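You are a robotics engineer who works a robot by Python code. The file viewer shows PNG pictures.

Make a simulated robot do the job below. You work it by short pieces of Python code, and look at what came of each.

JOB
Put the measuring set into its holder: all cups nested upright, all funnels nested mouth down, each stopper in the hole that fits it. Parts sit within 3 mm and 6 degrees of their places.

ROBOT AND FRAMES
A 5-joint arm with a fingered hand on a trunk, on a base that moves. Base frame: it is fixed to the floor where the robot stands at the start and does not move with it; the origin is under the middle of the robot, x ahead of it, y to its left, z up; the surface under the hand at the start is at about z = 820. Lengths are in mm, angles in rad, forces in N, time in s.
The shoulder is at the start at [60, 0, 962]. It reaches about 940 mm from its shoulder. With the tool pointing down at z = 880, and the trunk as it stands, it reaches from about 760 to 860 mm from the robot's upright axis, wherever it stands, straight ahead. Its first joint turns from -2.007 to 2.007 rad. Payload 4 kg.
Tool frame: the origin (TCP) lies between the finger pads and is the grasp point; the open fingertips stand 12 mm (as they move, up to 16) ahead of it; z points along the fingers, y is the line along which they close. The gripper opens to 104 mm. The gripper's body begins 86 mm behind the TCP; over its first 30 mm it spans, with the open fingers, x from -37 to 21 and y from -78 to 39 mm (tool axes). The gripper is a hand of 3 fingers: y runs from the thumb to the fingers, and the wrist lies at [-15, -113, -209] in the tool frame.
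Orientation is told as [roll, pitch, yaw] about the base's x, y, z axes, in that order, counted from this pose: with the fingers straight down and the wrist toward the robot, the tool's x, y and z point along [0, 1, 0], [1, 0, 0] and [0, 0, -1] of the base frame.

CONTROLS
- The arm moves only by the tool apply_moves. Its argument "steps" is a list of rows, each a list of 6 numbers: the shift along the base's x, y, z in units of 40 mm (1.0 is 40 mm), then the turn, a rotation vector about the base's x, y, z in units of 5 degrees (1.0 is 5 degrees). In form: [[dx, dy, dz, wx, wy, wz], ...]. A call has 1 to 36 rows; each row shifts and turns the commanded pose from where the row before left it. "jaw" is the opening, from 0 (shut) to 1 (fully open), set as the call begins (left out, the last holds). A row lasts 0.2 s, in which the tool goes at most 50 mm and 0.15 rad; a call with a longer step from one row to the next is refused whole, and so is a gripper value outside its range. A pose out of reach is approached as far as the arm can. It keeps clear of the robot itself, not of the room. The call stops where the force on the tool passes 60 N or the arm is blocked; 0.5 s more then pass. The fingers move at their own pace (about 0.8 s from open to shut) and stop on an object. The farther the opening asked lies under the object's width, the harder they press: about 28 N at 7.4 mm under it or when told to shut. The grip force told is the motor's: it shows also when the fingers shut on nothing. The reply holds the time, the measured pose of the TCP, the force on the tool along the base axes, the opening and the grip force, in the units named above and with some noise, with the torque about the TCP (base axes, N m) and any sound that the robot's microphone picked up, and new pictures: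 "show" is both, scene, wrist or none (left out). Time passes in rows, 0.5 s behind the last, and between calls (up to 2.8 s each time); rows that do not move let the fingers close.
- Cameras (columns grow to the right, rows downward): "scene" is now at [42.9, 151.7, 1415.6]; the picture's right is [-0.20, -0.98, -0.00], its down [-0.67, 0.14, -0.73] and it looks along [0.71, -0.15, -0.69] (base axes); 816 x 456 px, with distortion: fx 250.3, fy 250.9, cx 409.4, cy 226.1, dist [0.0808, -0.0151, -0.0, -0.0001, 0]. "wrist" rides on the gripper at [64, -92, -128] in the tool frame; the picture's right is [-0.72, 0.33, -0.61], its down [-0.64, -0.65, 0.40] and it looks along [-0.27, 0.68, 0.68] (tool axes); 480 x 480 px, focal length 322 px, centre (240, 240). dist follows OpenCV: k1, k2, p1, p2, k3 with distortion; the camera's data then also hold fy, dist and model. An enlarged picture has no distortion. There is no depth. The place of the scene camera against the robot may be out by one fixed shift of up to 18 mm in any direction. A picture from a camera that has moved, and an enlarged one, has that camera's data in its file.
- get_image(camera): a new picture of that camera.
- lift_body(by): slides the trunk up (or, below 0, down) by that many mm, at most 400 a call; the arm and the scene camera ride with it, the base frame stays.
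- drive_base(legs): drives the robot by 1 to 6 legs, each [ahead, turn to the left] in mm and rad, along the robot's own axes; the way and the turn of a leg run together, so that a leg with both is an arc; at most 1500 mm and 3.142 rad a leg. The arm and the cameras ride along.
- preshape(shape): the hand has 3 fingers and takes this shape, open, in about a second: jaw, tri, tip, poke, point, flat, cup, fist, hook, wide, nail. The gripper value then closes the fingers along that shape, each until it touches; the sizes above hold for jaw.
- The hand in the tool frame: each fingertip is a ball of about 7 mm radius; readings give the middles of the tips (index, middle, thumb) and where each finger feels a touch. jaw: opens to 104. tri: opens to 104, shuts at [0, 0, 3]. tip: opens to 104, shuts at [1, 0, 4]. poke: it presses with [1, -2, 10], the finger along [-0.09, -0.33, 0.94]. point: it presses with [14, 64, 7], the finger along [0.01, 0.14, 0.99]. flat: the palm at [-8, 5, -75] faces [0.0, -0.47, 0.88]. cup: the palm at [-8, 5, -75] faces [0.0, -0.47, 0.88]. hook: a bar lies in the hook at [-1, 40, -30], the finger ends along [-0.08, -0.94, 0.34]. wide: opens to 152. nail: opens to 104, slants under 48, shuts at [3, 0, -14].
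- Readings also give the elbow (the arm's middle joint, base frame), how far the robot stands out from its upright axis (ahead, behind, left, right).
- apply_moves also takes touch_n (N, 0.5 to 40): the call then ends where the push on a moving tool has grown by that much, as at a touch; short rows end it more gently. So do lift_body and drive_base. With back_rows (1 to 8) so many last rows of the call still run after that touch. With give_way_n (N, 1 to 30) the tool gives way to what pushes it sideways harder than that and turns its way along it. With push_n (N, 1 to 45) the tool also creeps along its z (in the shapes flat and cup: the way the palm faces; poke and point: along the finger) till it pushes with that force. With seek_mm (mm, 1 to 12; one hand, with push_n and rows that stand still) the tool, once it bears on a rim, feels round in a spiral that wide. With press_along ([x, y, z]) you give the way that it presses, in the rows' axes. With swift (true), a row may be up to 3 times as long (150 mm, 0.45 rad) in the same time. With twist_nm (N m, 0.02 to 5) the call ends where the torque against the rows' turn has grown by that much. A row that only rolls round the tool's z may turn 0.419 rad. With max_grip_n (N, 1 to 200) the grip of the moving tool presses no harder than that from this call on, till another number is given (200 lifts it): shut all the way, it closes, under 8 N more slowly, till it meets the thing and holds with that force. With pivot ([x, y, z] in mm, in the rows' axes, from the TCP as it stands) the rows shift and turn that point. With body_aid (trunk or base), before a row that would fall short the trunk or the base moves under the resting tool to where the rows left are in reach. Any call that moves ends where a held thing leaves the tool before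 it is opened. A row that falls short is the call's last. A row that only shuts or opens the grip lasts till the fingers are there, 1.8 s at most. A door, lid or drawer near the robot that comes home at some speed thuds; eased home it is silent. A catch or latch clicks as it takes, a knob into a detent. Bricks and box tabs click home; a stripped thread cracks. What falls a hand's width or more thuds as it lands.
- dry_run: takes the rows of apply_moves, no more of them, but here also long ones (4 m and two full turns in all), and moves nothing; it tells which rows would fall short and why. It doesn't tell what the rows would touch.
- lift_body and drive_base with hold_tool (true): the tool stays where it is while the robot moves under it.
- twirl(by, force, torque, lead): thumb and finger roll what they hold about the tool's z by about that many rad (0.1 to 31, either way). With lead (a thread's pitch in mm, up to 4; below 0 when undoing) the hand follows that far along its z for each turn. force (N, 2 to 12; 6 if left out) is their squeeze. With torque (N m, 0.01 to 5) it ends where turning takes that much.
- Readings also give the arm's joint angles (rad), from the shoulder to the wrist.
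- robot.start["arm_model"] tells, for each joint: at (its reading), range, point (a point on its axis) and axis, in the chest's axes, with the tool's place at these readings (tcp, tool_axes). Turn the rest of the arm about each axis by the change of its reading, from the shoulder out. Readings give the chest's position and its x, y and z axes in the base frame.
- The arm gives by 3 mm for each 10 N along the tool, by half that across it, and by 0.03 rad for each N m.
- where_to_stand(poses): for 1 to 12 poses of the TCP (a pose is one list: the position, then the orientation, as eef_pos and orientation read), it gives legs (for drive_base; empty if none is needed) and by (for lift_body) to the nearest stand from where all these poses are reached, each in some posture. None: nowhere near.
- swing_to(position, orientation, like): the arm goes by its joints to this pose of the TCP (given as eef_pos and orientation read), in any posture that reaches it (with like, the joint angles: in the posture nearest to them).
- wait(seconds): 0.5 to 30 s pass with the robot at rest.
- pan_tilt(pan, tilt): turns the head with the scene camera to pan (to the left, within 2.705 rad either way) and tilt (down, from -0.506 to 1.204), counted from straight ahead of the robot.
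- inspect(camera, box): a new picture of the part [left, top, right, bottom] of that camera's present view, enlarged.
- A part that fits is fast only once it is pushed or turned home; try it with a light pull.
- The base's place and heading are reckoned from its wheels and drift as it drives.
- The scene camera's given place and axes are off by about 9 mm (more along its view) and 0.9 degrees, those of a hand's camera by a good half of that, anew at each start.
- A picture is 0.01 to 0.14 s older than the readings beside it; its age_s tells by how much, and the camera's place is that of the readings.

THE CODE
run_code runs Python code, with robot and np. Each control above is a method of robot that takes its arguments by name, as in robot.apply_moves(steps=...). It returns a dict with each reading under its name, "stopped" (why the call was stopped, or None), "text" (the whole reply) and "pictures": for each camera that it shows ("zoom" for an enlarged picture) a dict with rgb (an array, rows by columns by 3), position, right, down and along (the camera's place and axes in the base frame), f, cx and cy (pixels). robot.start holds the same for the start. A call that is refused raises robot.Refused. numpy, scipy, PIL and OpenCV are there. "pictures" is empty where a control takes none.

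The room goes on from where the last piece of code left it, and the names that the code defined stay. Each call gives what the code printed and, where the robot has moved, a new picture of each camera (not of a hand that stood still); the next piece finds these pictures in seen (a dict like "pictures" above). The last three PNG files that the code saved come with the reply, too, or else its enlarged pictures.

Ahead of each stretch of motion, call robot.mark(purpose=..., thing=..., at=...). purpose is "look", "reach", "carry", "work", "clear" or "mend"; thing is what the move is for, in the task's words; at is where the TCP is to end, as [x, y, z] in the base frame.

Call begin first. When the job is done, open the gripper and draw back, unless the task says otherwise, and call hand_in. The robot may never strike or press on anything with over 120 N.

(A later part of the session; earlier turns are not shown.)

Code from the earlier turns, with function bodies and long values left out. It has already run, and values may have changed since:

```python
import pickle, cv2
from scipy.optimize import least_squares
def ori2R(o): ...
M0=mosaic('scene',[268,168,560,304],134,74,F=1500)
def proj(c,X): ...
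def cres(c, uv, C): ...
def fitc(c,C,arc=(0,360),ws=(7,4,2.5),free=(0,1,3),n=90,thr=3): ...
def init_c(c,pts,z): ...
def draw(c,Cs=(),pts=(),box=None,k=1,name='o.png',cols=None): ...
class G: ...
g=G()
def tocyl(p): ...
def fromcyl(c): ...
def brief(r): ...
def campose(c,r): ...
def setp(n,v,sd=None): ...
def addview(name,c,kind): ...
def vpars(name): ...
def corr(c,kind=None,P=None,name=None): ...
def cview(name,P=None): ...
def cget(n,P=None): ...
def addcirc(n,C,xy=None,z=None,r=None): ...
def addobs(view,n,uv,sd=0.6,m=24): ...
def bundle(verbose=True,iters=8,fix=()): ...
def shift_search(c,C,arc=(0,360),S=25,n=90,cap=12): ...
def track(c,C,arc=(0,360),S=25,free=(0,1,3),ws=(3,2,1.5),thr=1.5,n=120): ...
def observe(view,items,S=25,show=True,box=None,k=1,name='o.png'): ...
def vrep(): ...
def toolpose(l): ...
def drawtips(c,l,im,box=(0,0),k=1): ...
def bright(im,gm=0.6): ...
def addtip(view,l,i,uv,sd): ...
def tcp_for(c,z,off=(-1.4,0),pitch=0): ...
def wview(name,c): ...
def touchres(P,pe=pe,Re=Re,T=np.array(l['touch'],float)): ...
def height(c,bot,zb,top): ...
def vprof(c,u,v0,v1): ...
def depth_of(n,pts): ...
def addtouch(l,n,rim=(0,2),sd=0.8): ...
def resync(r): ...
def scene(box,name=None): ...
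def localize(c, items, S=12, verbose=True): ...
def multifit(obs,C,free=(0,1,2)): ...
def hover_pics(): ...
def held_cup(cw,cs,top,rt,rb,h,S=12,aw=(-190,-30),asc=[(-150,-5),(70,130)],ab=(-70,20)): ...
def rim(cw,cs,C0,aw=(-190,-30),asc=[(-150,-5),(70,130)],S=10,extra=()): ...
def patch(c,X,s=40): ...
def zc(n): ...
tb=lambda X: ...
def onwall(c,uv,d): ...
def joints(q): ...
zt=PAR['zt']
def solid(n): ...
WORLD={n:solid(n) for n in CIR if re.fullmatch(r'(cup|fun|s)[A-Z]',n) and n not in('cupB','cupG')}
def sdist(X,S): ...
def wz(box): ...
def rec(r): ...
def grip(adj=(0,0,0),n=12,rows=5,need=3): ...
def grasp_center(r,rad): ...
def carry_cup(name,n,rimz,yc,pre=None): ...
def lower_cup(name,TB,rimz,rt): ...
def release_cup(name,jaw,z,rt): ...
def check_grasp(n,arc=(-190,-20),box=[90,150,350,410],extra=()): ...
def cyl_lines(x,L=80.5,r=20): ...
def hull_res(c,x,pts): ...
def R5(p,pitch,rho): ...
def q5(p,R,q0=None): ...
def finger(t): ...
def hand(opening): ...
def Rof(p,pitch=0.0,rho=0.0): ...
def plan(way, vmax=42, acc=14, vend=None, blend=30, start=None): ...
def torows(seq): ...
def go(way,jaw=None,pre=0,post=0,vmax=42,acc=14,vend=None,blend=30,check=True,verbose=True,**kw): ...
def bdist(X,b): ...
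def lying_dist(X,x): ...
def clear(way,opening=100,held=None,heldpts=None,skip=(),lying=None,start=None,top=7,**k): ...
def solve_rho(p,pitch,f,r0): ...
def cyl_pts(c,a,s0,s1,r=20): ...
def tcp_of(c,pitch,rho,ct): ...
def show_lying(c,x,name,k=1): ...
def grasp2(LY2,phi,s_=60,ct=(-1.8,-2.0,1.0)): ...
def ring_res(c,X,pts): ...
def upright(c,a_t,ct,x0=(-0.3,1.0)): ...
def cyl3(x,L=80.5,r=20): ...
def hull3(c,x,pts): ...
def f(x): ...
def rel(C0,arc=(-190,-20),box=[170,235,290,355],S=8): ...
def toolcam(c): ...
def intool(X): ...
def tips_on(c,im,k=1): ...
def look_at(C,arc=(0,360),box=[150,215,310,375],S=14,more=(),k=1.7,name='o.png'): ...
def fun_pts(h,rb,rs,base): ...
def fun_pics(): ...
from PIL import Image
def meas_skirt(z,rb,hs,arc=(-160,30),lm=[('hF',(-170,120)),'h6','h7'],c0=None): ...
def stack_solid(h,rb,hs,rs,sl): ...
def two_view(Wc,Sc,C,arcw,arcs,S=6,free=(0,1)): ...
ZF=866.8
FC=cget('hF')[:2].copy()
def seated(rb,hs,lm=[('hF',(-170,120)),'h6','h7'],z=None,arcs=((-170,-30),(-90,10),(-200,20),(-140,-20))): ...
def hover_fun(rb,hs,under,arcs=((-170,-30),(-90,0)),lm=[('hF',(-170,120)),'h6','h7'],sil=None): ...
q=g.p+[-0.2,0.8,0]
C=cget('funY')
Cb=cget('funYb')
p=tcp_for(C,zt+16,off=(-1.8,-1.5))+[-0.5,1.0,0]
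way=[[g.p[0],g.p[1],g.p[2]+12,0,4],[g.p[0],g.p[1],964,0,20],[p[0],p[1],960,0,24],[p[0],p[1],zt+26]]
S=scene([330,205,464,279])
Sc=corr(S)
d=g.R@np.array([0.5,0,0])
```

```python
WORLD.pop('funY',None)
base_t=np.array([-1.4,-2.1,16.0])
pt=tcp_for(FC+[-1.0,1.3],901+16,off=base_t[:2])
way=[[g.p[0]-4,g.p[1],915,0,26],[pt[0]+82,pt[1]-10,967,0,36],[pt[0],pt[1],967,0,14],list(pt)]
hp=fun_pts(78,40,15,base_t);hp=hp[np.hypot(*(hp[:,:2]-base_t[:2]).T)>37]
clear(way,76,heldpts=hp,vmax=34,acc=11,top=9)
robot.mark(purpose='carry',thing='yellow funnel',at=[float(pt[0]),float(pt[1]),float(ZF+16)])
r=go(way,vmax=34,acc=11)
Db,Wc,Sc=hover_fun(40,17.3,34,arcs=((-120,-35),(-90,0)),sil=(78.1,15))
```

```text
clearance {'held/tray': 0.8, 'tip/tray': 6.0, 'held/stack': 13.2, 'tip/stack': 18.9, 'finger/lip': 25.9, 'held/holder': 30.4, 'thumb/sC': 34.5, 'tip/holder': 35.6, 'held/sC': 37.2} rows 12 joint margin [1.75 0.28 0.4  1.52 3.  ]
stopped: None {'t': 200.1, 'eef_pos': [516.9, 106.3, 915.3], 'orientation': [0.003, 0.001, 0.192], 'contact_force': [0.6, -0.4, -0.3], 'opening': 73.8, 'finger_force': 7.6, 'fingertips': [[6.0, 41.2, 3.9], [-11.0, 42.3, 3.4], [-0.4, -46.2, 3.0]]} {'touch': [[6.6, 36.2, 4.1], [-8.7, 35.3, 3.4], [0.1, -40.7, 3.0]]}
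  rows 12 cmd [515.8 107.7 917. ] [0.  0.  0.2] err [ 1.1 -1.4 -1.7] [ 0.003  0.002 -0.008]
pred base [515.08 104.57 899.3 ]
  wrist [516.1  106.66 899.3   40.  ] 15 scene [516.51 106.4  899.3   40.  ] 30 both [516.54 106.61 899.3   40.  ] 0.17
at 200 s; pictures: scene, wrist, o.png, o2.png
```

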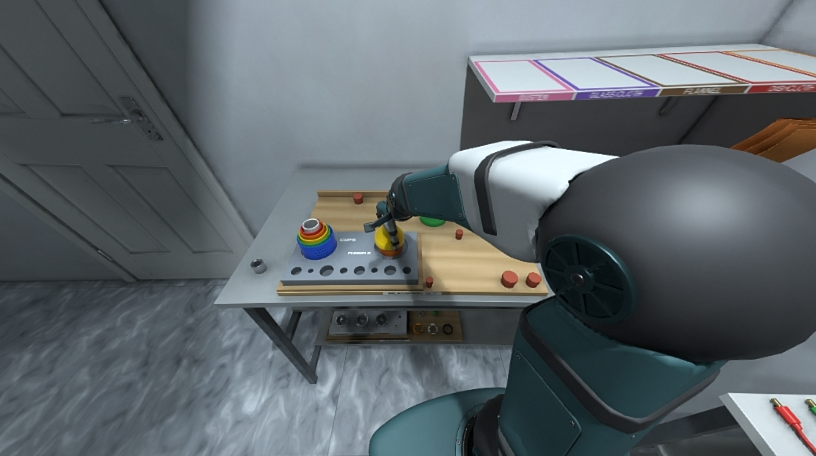

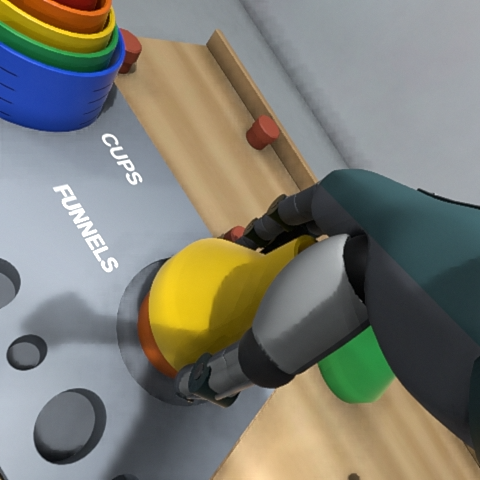

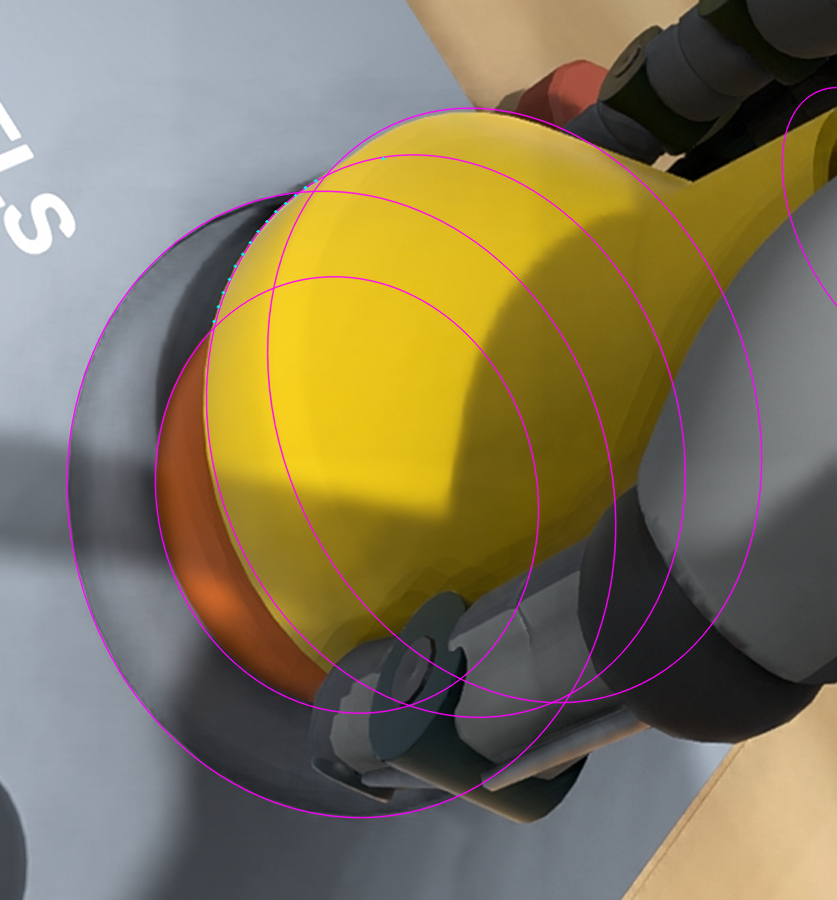

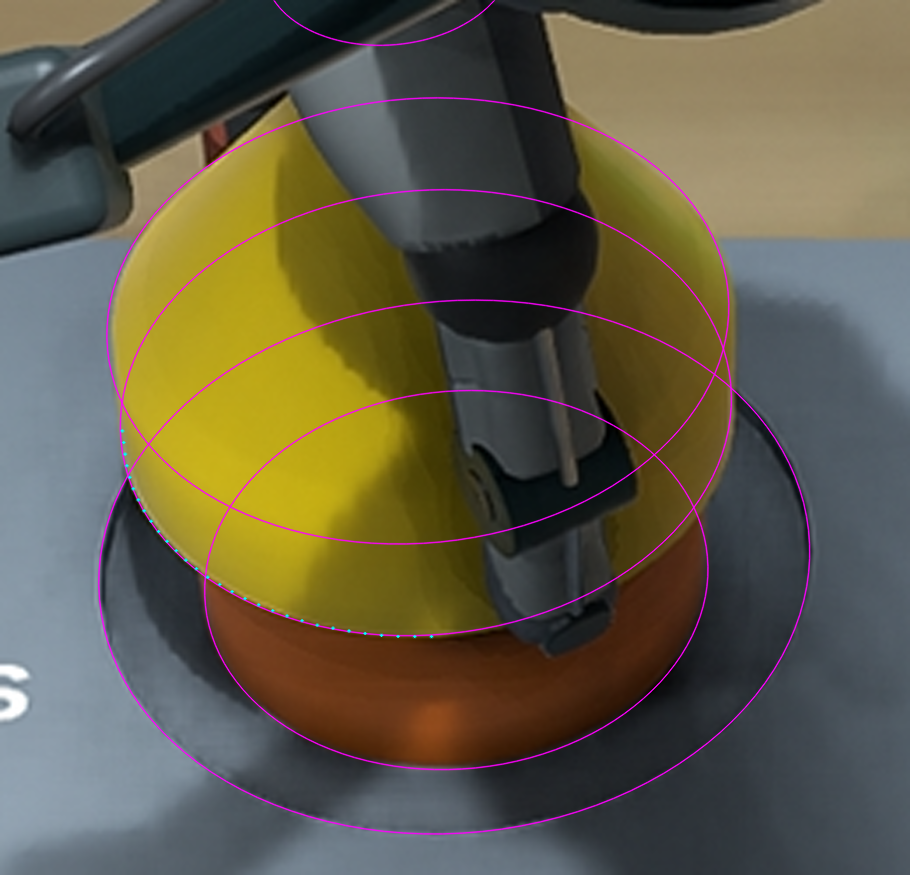

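```python
z=wz([130,200,350,420]);ct=toolcam(z)
l=g.log[-1];pe,Re=np.array(l['eef_pos']),ori2R(l['orientation']);b=pe+Re@base_t
B1,u1,e1=track(ct,np.r_[b,40],(-120,40),8,free=(0,1))
B2,u2,e2=track(ct,np.r_[b[:2],b[2]+17.3,40],(-175,-130),6,free=(0,1))
top=np.r_[b[0],b[1]-2,b[2]+78.1,15]
draw(ct,[B1,np.r_[B1[:2],b[2]+17.3,40],top,np.r_[top[:3],12.7]],[u1,u2],k=1.6,name='o.png')
print(b,B1,B2,e1,e2)
z2=wz([270,210,350,290]);ct2=toolcam(z2)
draw(ct2,[top,np.r_[top[:3],12.7]],k=1.5,name='o2.png')
```

```text
[515.08087029 104.56906867 899.29798001] [515.11601821 106.38841299 899.29798001  40.        ] [518.51952656 103.96923414 916.59798001  40.        ] 0.32883283392552065 0.028957741928478616
at 200 s; pictures: o.png, o2.png
```

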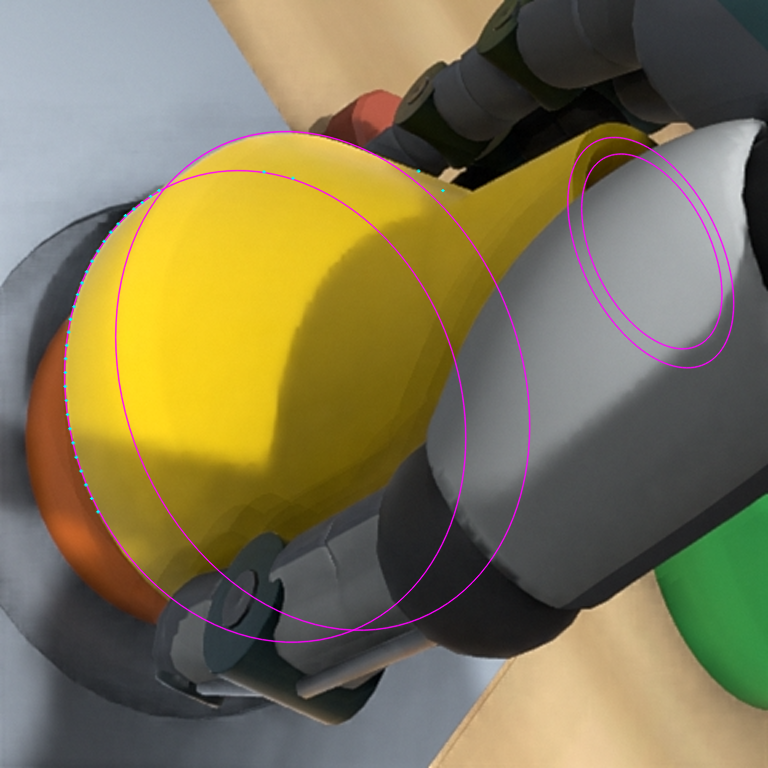

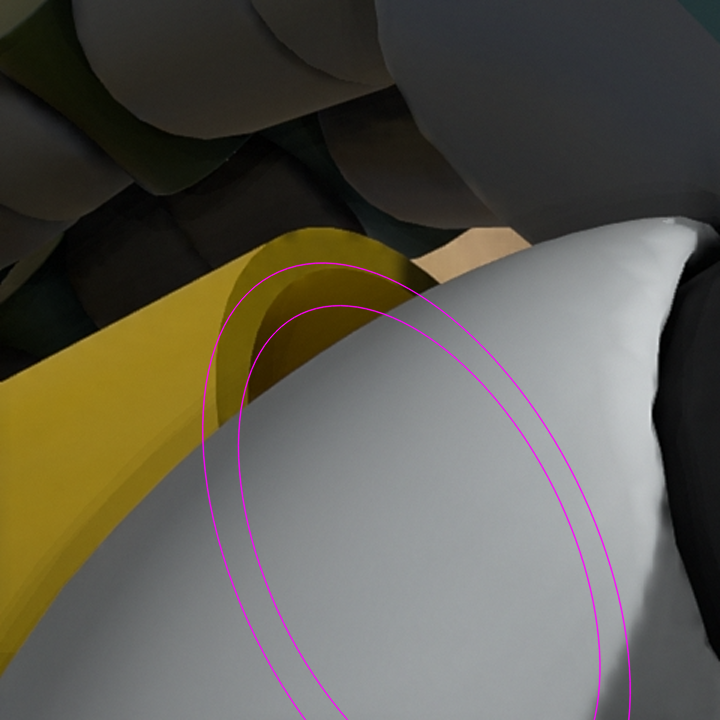

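```python
def samecam(z,c):
    d=dict(z);d.update({k:c[k] for k in('position','right','down','along')});return d
def tres(c,uv,cen,ax,rad):
    u=np.cross(ax,[1,0,0]);u/=np.linalg.norm(u);v=np.cross(ax,u);th=np.linspace(0,2*np.pi,1441)
    P=proj(c,cen+rad*(np.outer(np.cos(th),u)+np.outer(np.sin(th),v)));cc=proj(c,cen)[0]
    D=np.linalg.norm(uv[:,None]-P[None],axis=2);i=D.argmin(1);t=P[(i+1)%1440]-P[i-1];t/=np.linalg.norm(t,axis=1)[:,None];n=np.c_[t[:,1],-t[:,0]]
    n*=np.sign(((P[i]-cc)*n).sum(1))[:,None]
    return ((uv-P[i])*n).sum(1)*((cen-c['position'])@c['along'])/c['f']
def tiltfit(obs,b0,zsig=0.7):
    # obs: (cam,uv,height along the axis,radius)
    def f(x):
        a=np.r_[x[3:],1];a/=np.linalg.norm(a)
        return np.r_[np.concatenate([tres(c,uv,x[:3]+h*a,a,rd)/0.15/np.sqrt(max(len(uv)/12,1)) for c,uv,h,rd in obs]),(x[2]-b0[2])/zsig]
    s=least_squares(f,np.r_[b0,0,0],loss='soft_l1',x_scale=[1,1,1,.02,.02]);cov=np.linalg.inv(s.jac.T@s.jac)
    print('base',s.x[:3].round(2),'tilt deg',np.degrees(s.x[3:]).round(2),'sd',np.sqrt(np.diag(cov))[:3].round(2),np.degrees(np.sqrt(np.diag(cov))[3:]).round(2),'rms',np.sqrt(np.mean(s.fun**2)).round(2))
    a=np.r_[s.x[3:],1];return s.x[:3],a/np.linalg.norm(a)
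c1=samecam(z,Wc);c2=samecam(z2,Wc)
B1,u1,_=track(c1,np.r_[516,106.5,b[2],40],(-100,35),6,free=(0,1))
T1,ut,e=track(c2,np.r_[517.5,103,b[2]+78.1,15],(-150,-55),40,free=(0,1),ws=(6,3,2),thr=0.6,n=200);print(T1,e,len(ut))
B3,u3,_=track(Sc,np.r_[516,106.5,b[2],40],[(-85,0),(45,80)],0,free=(0,1))
draw(c2,[T1],[ut],k=1.5,name='o2.png');draw(c1,[B1],[u1],k=1.5,name='o.png');draw(Sc,[B3],[u3],box=[230,90,490,340],k=3.5,name='o3.png')
bb,aa=tiltfit([(c1,u1,0,40),(c2,ut,78.1,15),(Sc,u3,0,40)],b)
print('axis at 63',bb+63*aa)
```

```text
[517.99936876 103.76298476 977.39798001  15.        ] 0.6660590115663326 33
base [514.21 106.72 900.38] tilt deg [ 1.75 -1.87] sd [0.15 0.06 0.41] [0.53 0.18] rms 0.46
axis at 63 [516.136221   104.66089253 963.32174671]
at 200 s; pictures: o2.png, o.png, o3.png
```

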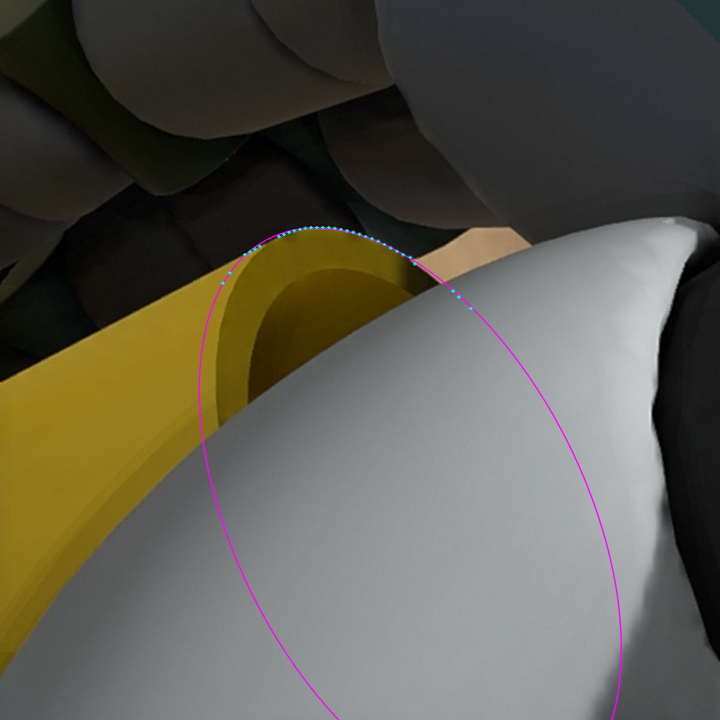

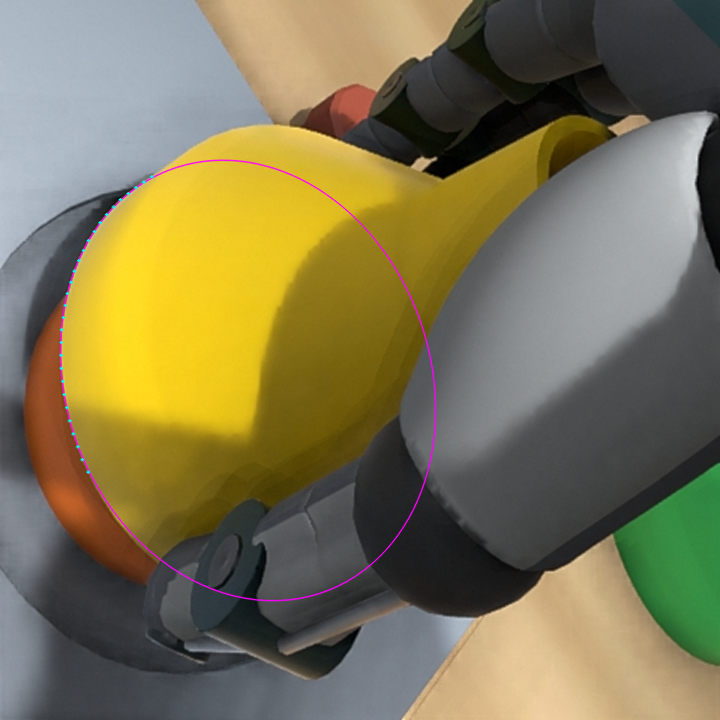

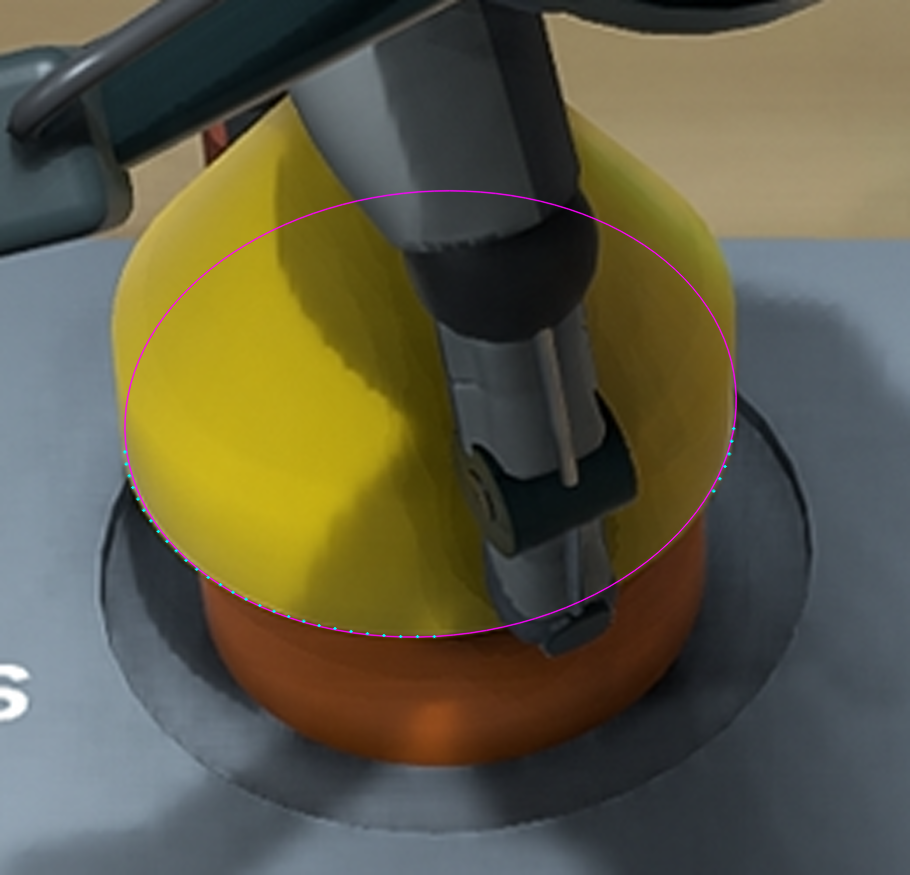

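```python
man=(np.array([[218,420],[216,385],[218,345],[225,310],[236,282],[250,258]])+0.5)/1.5-0.5
ut2=np.r_[ut[(ut[:,0]>180)&(ut[:,0]<276)],man,man]
bb,aa=tiltfit([(c1,u1,0,40),(c2,ut2,78.1,15),(Sc,u3,0,40)],b,zsig=0.5)
print('axis at 63',bb+63*aa)
# pose of the funnel in the commanded tool frame
a_t=g.R.T@aa;ct_=g.R.T@(bb-g.p)
print(a_t,ct_)
print(upright(np.r_[515.2,104.6,ZF],a_t,ct_,x0=(0,0)))
```

```text
base [514.14 106.74 900.01] tilt deg [ 2.42 -2.17] sd [0.15 0.06 0.36] [0.34 0.11] rms 0.4
axis at 63 [516.80232558 104.36015662 962.91069814]
[-0.04548257  0.03384135 -0.99839176] [-0.64600211 -1.84789514 16.98798248]
(array([516.06517778, 106.29861704, 883.7938151 ]), -0.035162490608989405, -0.07231456517071505)
at 200 s; pictures: none, as the robot has not moved
```

```python
def silh(c,b_,a_,prof,k,box,col,im):
    u=np.cross(a_,[1,0,0]);u/=np.linalg.norm(u);v=np.cross(a_,u);th=np.linspace(0,2*np.pi,90);m=np.zeros(im.shape[:2],np.uint8)
    R_=[(proj(c,b_+h*a_+rd*(np.outer(np.cos(th),u)+np.outer(np.sin(th),v)))-box[:2]+0.5)*k-0.5 for h,rd in prof]
    for A,B in zip(R_[:-1],R_[1:]): cv2.fillConvexPoly(m,cv2.convexHull((np.r_[A,B]*16).astype(np.int32)),255,cv2.LINE_8,4)
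    cs,_=cv2.findContours(m,cv2.RETR_EXTERNAL,cv2.CHAIN_APPROX_NONE);cv2.drawContours(im,cs,-1,col,1);return im
prof=[(0,40),(17.3,40),(56,15),(78.1,15)]
box=np.array([250,80,470,290]);im=draw(Sc,box=box,k=4.5,name=None)
silh(Sc,bb,aa,prof,4.5,box,(255,0,0),im);silh(Sc,np.r_[516.5,106.2,899.3],np.r_[0,0,1.],prof,4.5,box,(0,0,255),im);Image.fromarray(im).save('o.png')
m0=corr(M0);uv=proj(m0,cget('funYb')[:3])[0].astype(int);box=np.array([uv[0]-90,uv[1]-140,uv[0]+90,uv[1]+60]);im=draw(m0,box=box,k=4.5,name=None)
silh(m0,cget('funYb')[:3],np.r_[0,0,1.],prof,4.5,box,(0,0,255),im);Image.fromarray(im).save('o2.png')
box=np.array([0,0,480,480]);im=draw(c1,box=box,k=2,name=None)
silh(c1,bb,aa,prof,2,box,(255,0,0),im);silh(c1,np.r_[516.2,106.6,899.3],np.r_[0,0,1.],prof,2,box,(0,0,255),im);Image.fromarray(im).save('o3.png')
```

```text
at 200 s; pictures: o.png, o2.png, o3.png
```

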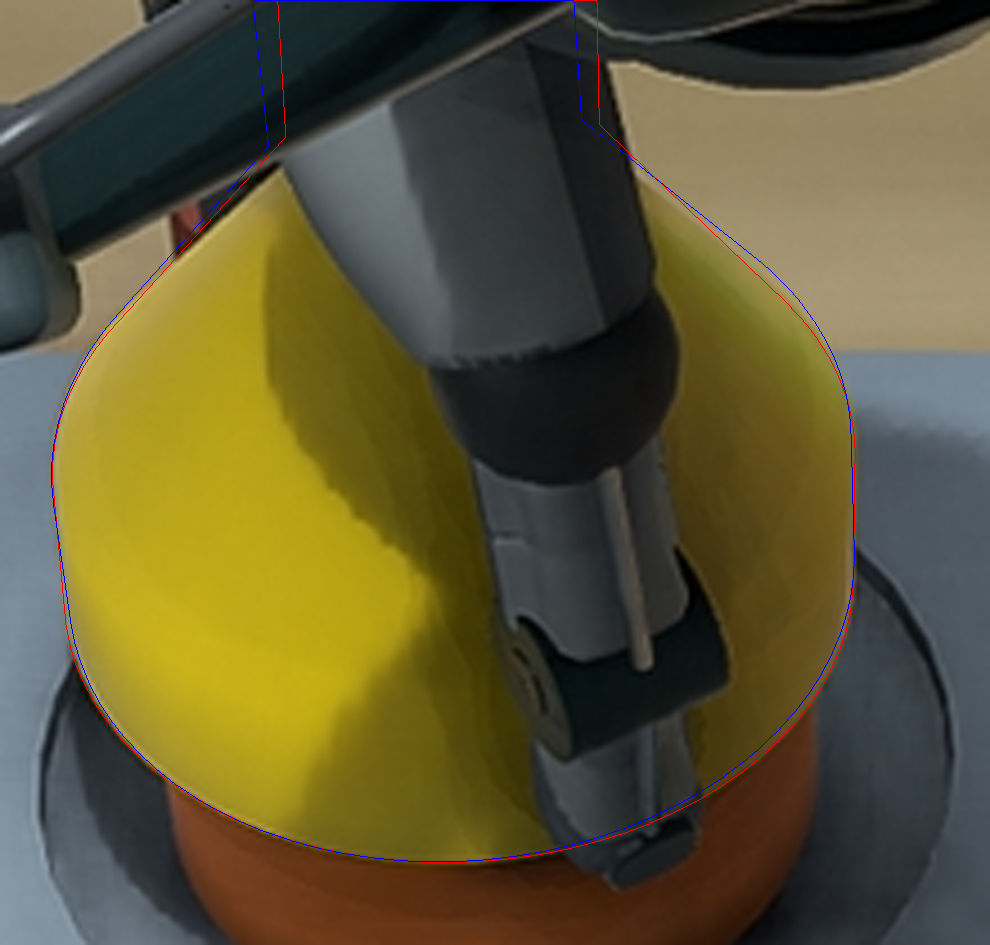

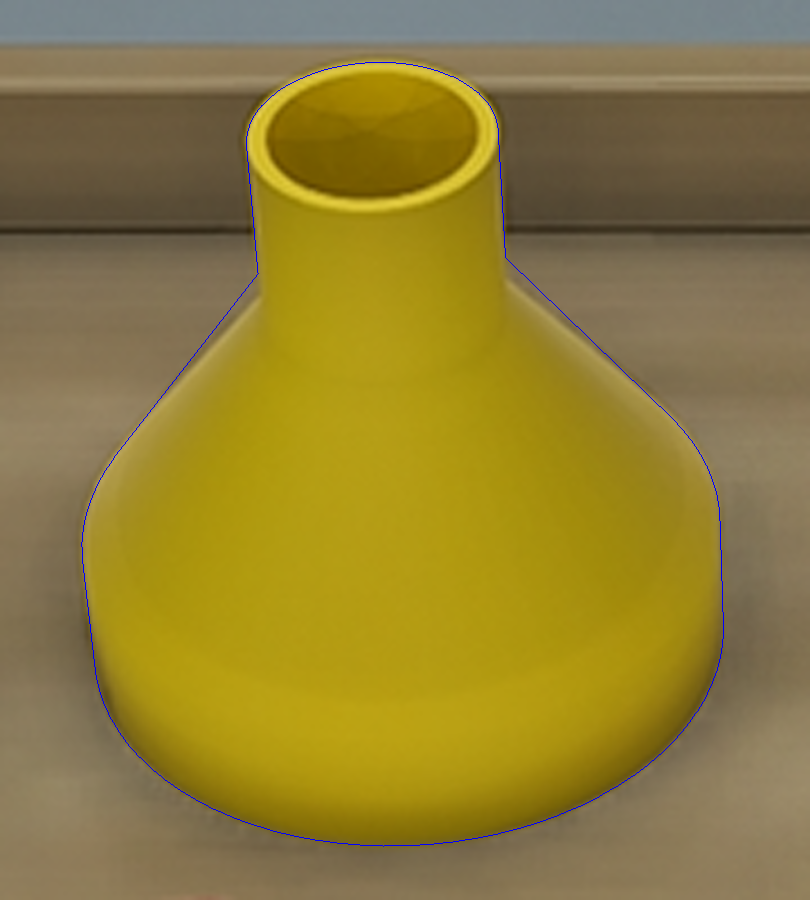

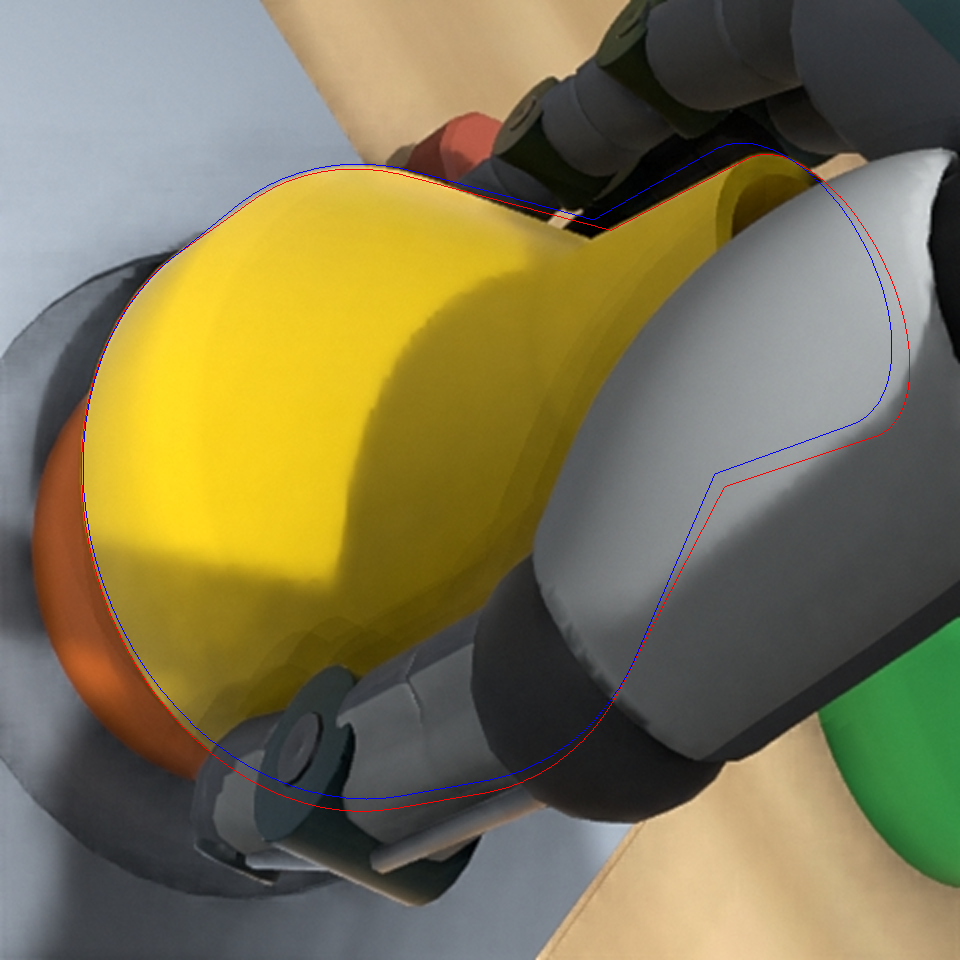

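```python
pi_,rh=-0.030,-0.070
p1=tcp_of(np.r_[515.2,104.7,890],pi_,rh,ct_);p2=tcp_of(np.r_[515.2,104.7,ZF-2],pi_,rh,ct_)
r=go([[*p1,pi_,3,rh],[*p2,pi_,3,rh]],touch_n=2.5,acc=5,vmax=8,vend=2)
def fun_pose(rb,H,rs,hs,b0,a0,spout=True):
    W,S=fun_pics();Wc=localize(W,[('hF',(-170,120)),'h6','h7'],verbose=False);Sc=corr(S)
    B1,u1,_=track(Wc,np.r_[b0,rb],(-100,35),5,free=(0,1));B3,u3,_=track(Sc,np.r_[b0,rb],[(-85,0),(45,80)],3,free=(0,1));print('wrist',B1.round(2),'scene',B3.round(2))
    prof=[(0,rb),(hs,rb),(H-26,rs),(H,rs)]
    c1=samecam(wz([110,190,360,440]),Wc);bc=(B1[:3]+B3[:3])/2
    box=np.array([0,0,480,480]);im=draw(c1,[cget('hF')],box=box,k=2,name=None);silh(c1,bc,a0,prof,2,box,(255,0,0),im);Image.fromarray(im).save('o.png')
    box=np.array([240,100,480,340]);im=draw(Sc,[cget('hF')],[u3],box=box,k=4,name=None);silh(Sc,bc,a0,prof,4,box,(255,0,0),im);Image.fromarray(im).save('o2.png')
    return Wc,Sc
Wc,Sc=fun_pose(40,78.1,15,17.3,np.r_[FC,ZF],np.r_[0,0,1.])
print('pred',g.p+g.R@ct_)
```

```text
stopped: stopped in row 9: the force on the tool changed by as much as was asked; the commanded pose now lies on the row's line, as far along as the tool got {'t': 202.9, 'eef_pos': [516.8, 104.8, 881.8], 'orientation': [-0.041, -0.028, 0.25], 'contact_force': [-0.6, 0.7, 1.4], 'opening': 73.8, 'finger_force': 7.6, 'fingertips': [[6.0, 41.2, 3.9], [-11.0, 42.3, 3.4], [-0.9, -45.7, 2.7]]} {'touch': [[5.0, 35.4, 3.5], [-9.5, 36.0, 2.6], [0.4, -40.5, 2.4]]}
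  rows 9 cmd [516.2 106.4 881.8] [-0.044 -0.029  0.259] err [ 0.6 -1.6  0. ] [ 0.002  0.001 -0.009]
wrist [515.23 104.11 866.8   40.  ] scene [515.49 104.1  866.8   40.  ]
pred [515.2        104.7        864.81041515]
at 203 s; pictures: scene, wrist, o.png, o2.png
```

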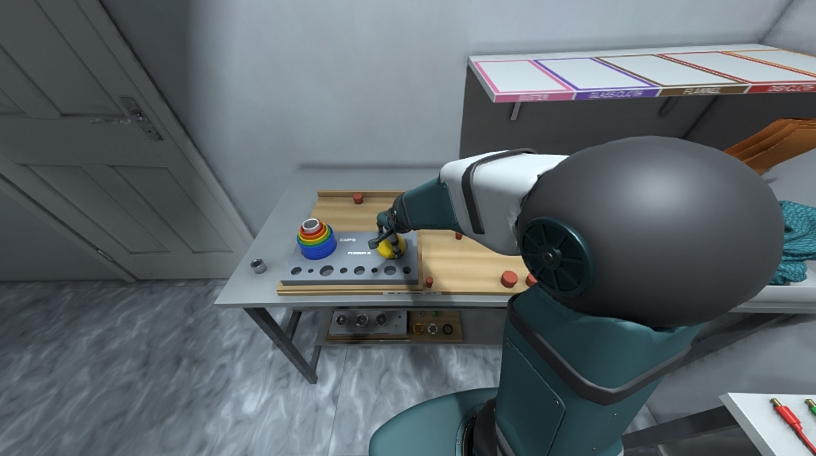

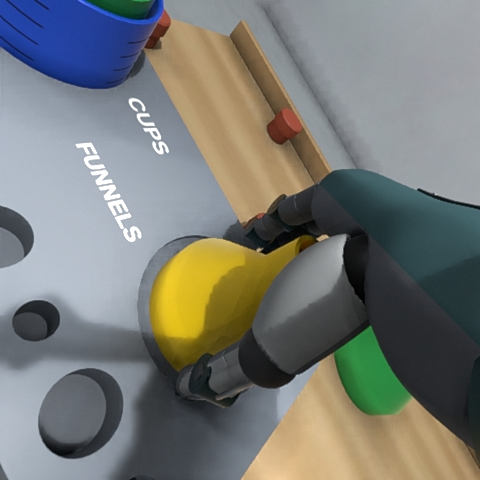

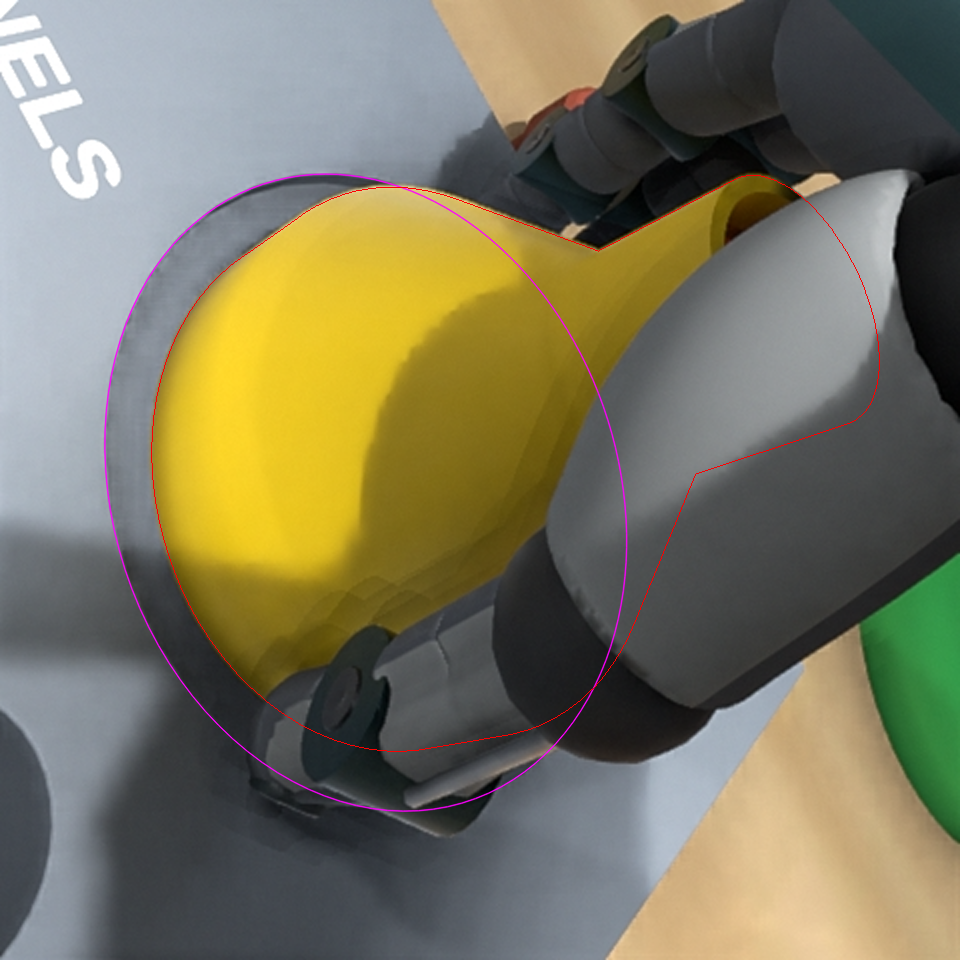

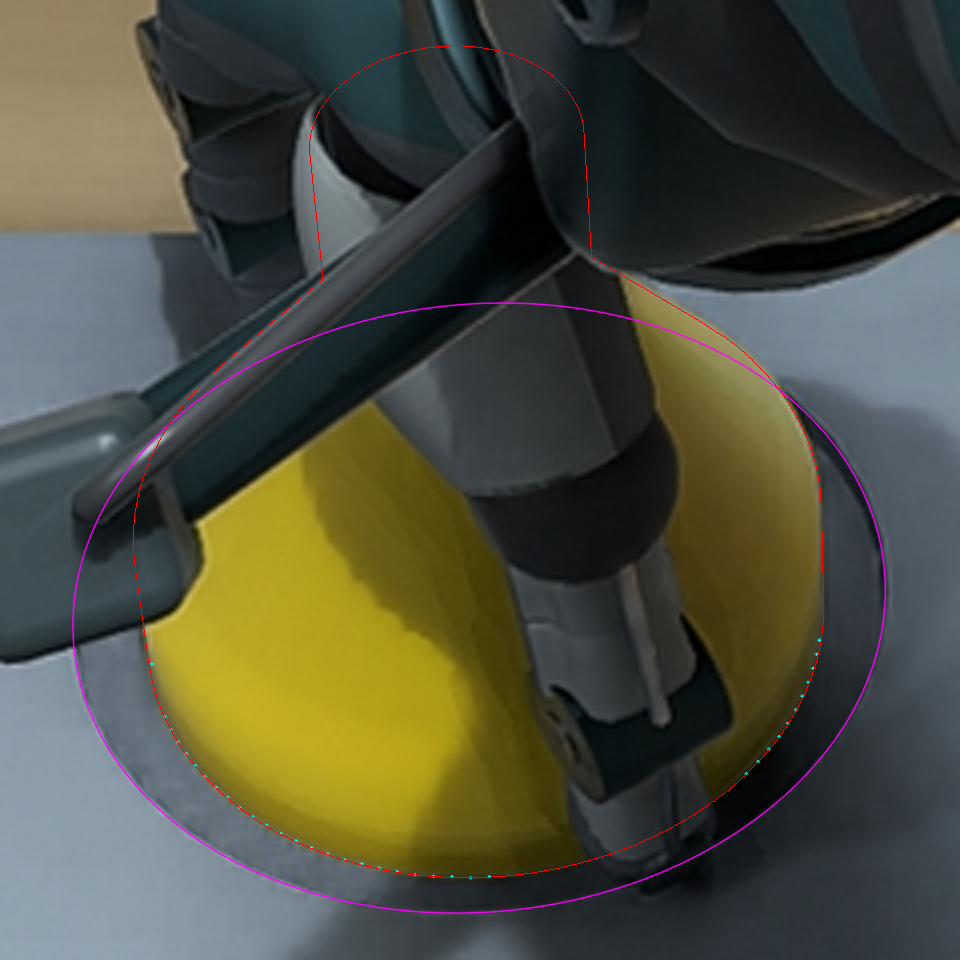

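```python
WORLD['stack']=stack_solid(78.1,40,17.3,15,26)
C=cget('funG');Cb=cget('funGb')
p=tcp_for(C,912,off=(-2.0,-2.5))+[-0.7,1.2,0]
way=[[g.p[0],g.p[1],g.p[2]+14,g.pitch,4,g.rho],[g.p[0],g.p[1],972,0,22,0],[p[0],p[1],962,0,26,0],[p[0],p[1],926]]
d=clear(way,90,top=8)
assert d>-1.5
robot.mark(purpose='reach',thing='green funnel',at=[float(v) for v in p])
r=go(way,jaw=0.87,pre=1,acc=12)
o=look_at(C,arc=(-200,-20),box=[100,215,330,445],S=10,more=[Cb])
S=scene([330,205,464,279]);Sc=corr(S)
draw(Sc,[np.r_[FC,ZF+78.1,15],cget('hF'),np.r_[FC,ZF,40]],box=[220,50,480,340],k=3.2,name='o2.png');
```

```text
clearance {'tip/holder': -0.3, 'tip/stack': 3.4, 'tip/strip': 19.8, 'tip/sC': 22.6, 'tip/funG': 24.6, 'tip/tray': 28.8, 'tip/lip': 71.5, 'tip/sD': 83.2} rows 11 joint margin [1.75 0.29 0.33 1.52 2.93]
stopped: None {'t': 206.5, 'eef_pos': [642.1, -53.3, 925.8], 'orientation': [0.002, -0.002, -0.118], 'contact_force': [0.1, 0.2, -0.2], 'opening': 89.5, 'finger_force': 0.0, 'fingertips': [[6.6, 52.2, 3.9], [-11.6, 51.8, 3.6], [-0.4, -53.0, 2.1]]} {}
  rows 13 cmd [641.7 -52.4 926. ] [ 0.     0.    -0.115] err [ 0.4 -0.9 -0.2] [ 0.002 -0.002 -0.003]
  in tool: seen [-1.5 -3.1 -1.2] map [-2.2 -2.1 -1.2] | world seen [640.2 -55.6 927.   18.5] map [639.7 -55.3 927.   18.5] 0.29
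at 207 s; pictures: scene, wrist, o.png, o2.png
```

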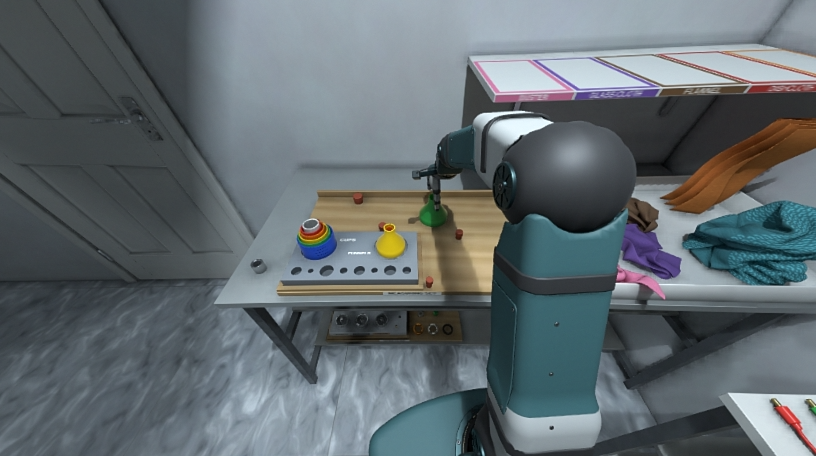

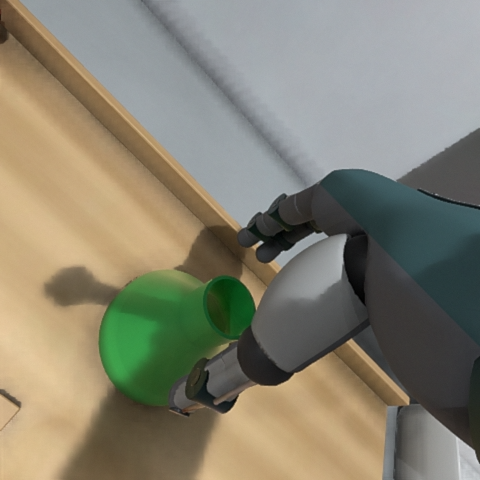

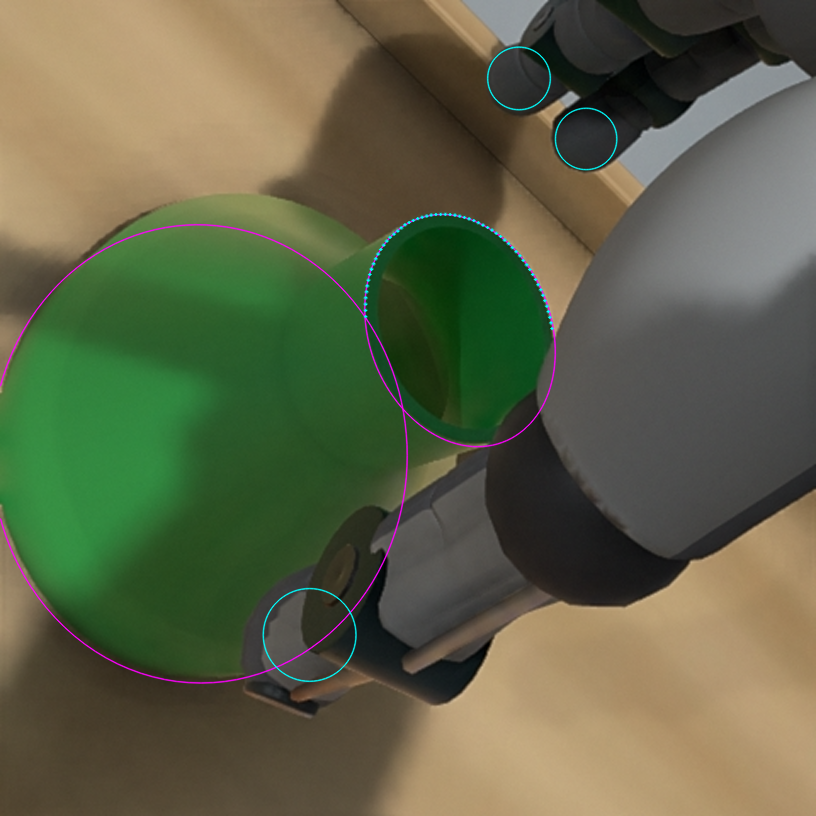

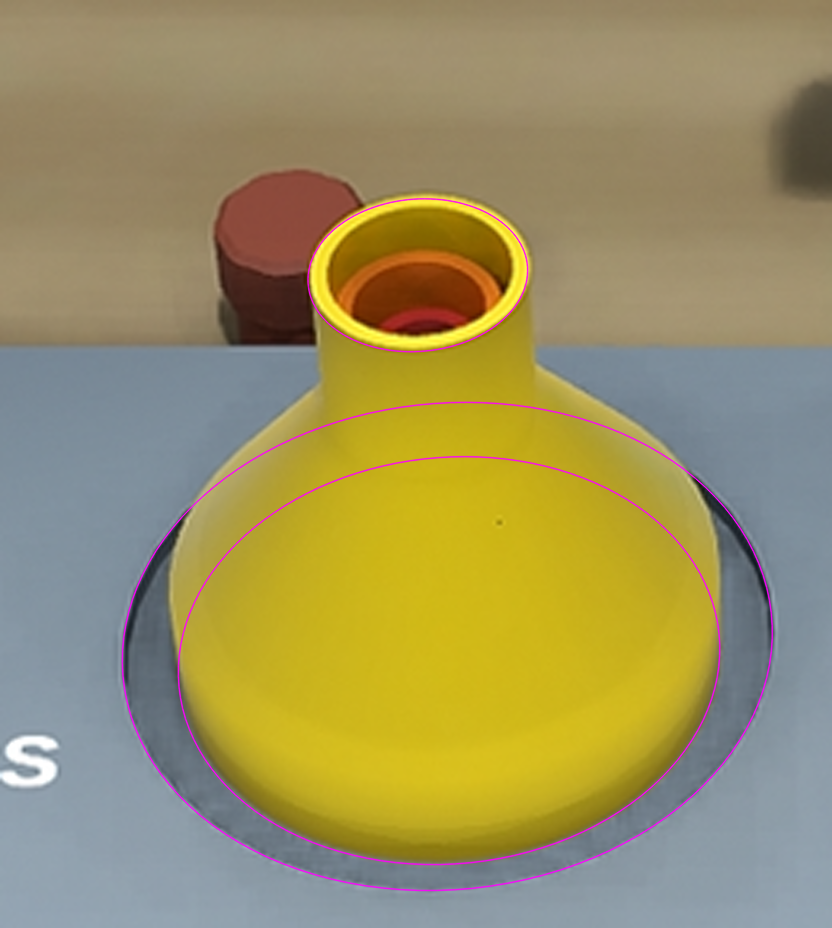

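```python
d=g.R@np.array([0.3,-0.4,0]);d[2]=-13.6
r=go([g.p+d],jaw=0.5,acc=8,max_grip_n=5.5)
r=grip(n=5.5,rows=5)
def green_pose(b0,t0,lm=None,use_scene=False):
    z=wz([80,215,320,455]);c=toolcam(z)
    if lm:
        W,S=fun_pics();Wc=localize(W,lm,verbose=False);c=samecam(z,Wc);Sc=corr(S)
    B1,u1,_=track(c,np.r_[b0,46.1],(-75,45),10,free=(0,1));T1,ut,_=track(c,np.r_[t0,18.5],(-170,-15),12,free=(0,1))
    print('base',B1.round(2),'top',T1.round(2));obs=[(c,u1,0,46.1),(c,ut,85.6,18.5)]
    if use_scene:
        B3,u3,_=track(Sc,B1,[(-75,80)],3,free=(0,1));obs.append((Sc,u3,0,46.1));print('scene base',B3.round(2))
    bb,aa=tiltfit(obs,np.array(b0,float),zsig=0.5);prof=[(0,46.1),(19.2,46.1),(59.6,18.5),(85.6,18.5)]
    box=np.array([0,0,480,480]);im=draw(c,[cget('hF')] if lm else [],[u1,ut],box=box,k=2,name=None);silh(c,bb,aa,prof,2,box,(255,0,0),im);Image.fromarray(im).save('o.png')
    if use_scene:
        box=np.array([230,60,490,340]);im=draw(Sc,[cget('hF')],[u3],box=box,k=3.4,name=None);silh(Sc,bb,aa,prof,3.4,box,(255,0,0),im);Image.fromarray(im).save('o2.png')
    return bb,aa
bb,aa=green_pose(Cb[:3],C[:3]);print(intool(bb),intool(bb+85.6*aa))
```

```text
stopped: None {'t': 207.6, 'eef_pos': [641.2, -53.2, 912.4], 'orientation': [0.002, -0.002, -0.118], 'contact_force': [0.3, -0.5, -1.2], 'opening': 54.6, 'finger_force': 0.1, 'fingertips': [[6.2, 33.3, 3.8], [-10.7, 34.8, 3.9], [-0.4, -34.9, 3.5]]} {}
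  rows 3 cmd [641.4 -52.  912.4] [ 0.     0.    -0.114] err [-0.2 -1.2  0. ] [ 0.002 -0.002 -0.004]
stopped: None {'t': 209.7, 'eef_pos': [641.3, -53.1, 912.8], 'orientation': [0.002, -0.003, -0.118], 'contact_force': [-0.2, 0.4, 0.3], 'opening': 28.8, 'finger_force': 4.2, 'fingertips': [[6.2, 20.3, 3.6], [-11.2, 20.9, 4.0], [-0.3, -25.3, 3.2]]} {'mean force': [-0.05, -0.07, 0.24], 'touch': [[5.0, 15.7, 4.1], [-9.8, 14.7, 4.2], [-2.3, -19.2, 2.8]]}
  rows 6 cmd [641.4 -52.  912.4] [ 0.     0.    -0.114] err [-0.1 -1.1  0.4] [ 0.002 -0.003 -0.004]
base [639.74 -55.64 841.24  46.1 ] top [639.37 -55.57 927.    18.5 ]
base [639.81 -55.66 841.12] tilt deg [-0.17 -0.04] sd [0.1  0.08 0.35] [0.19 0.1 ] rms 0.22
[-2.85718407 -1.39391779 71.67390773] [ -2.77581258  -1.38066069 -13.92605257]
at 210 s; pictures: scene, wrist, o.png
```

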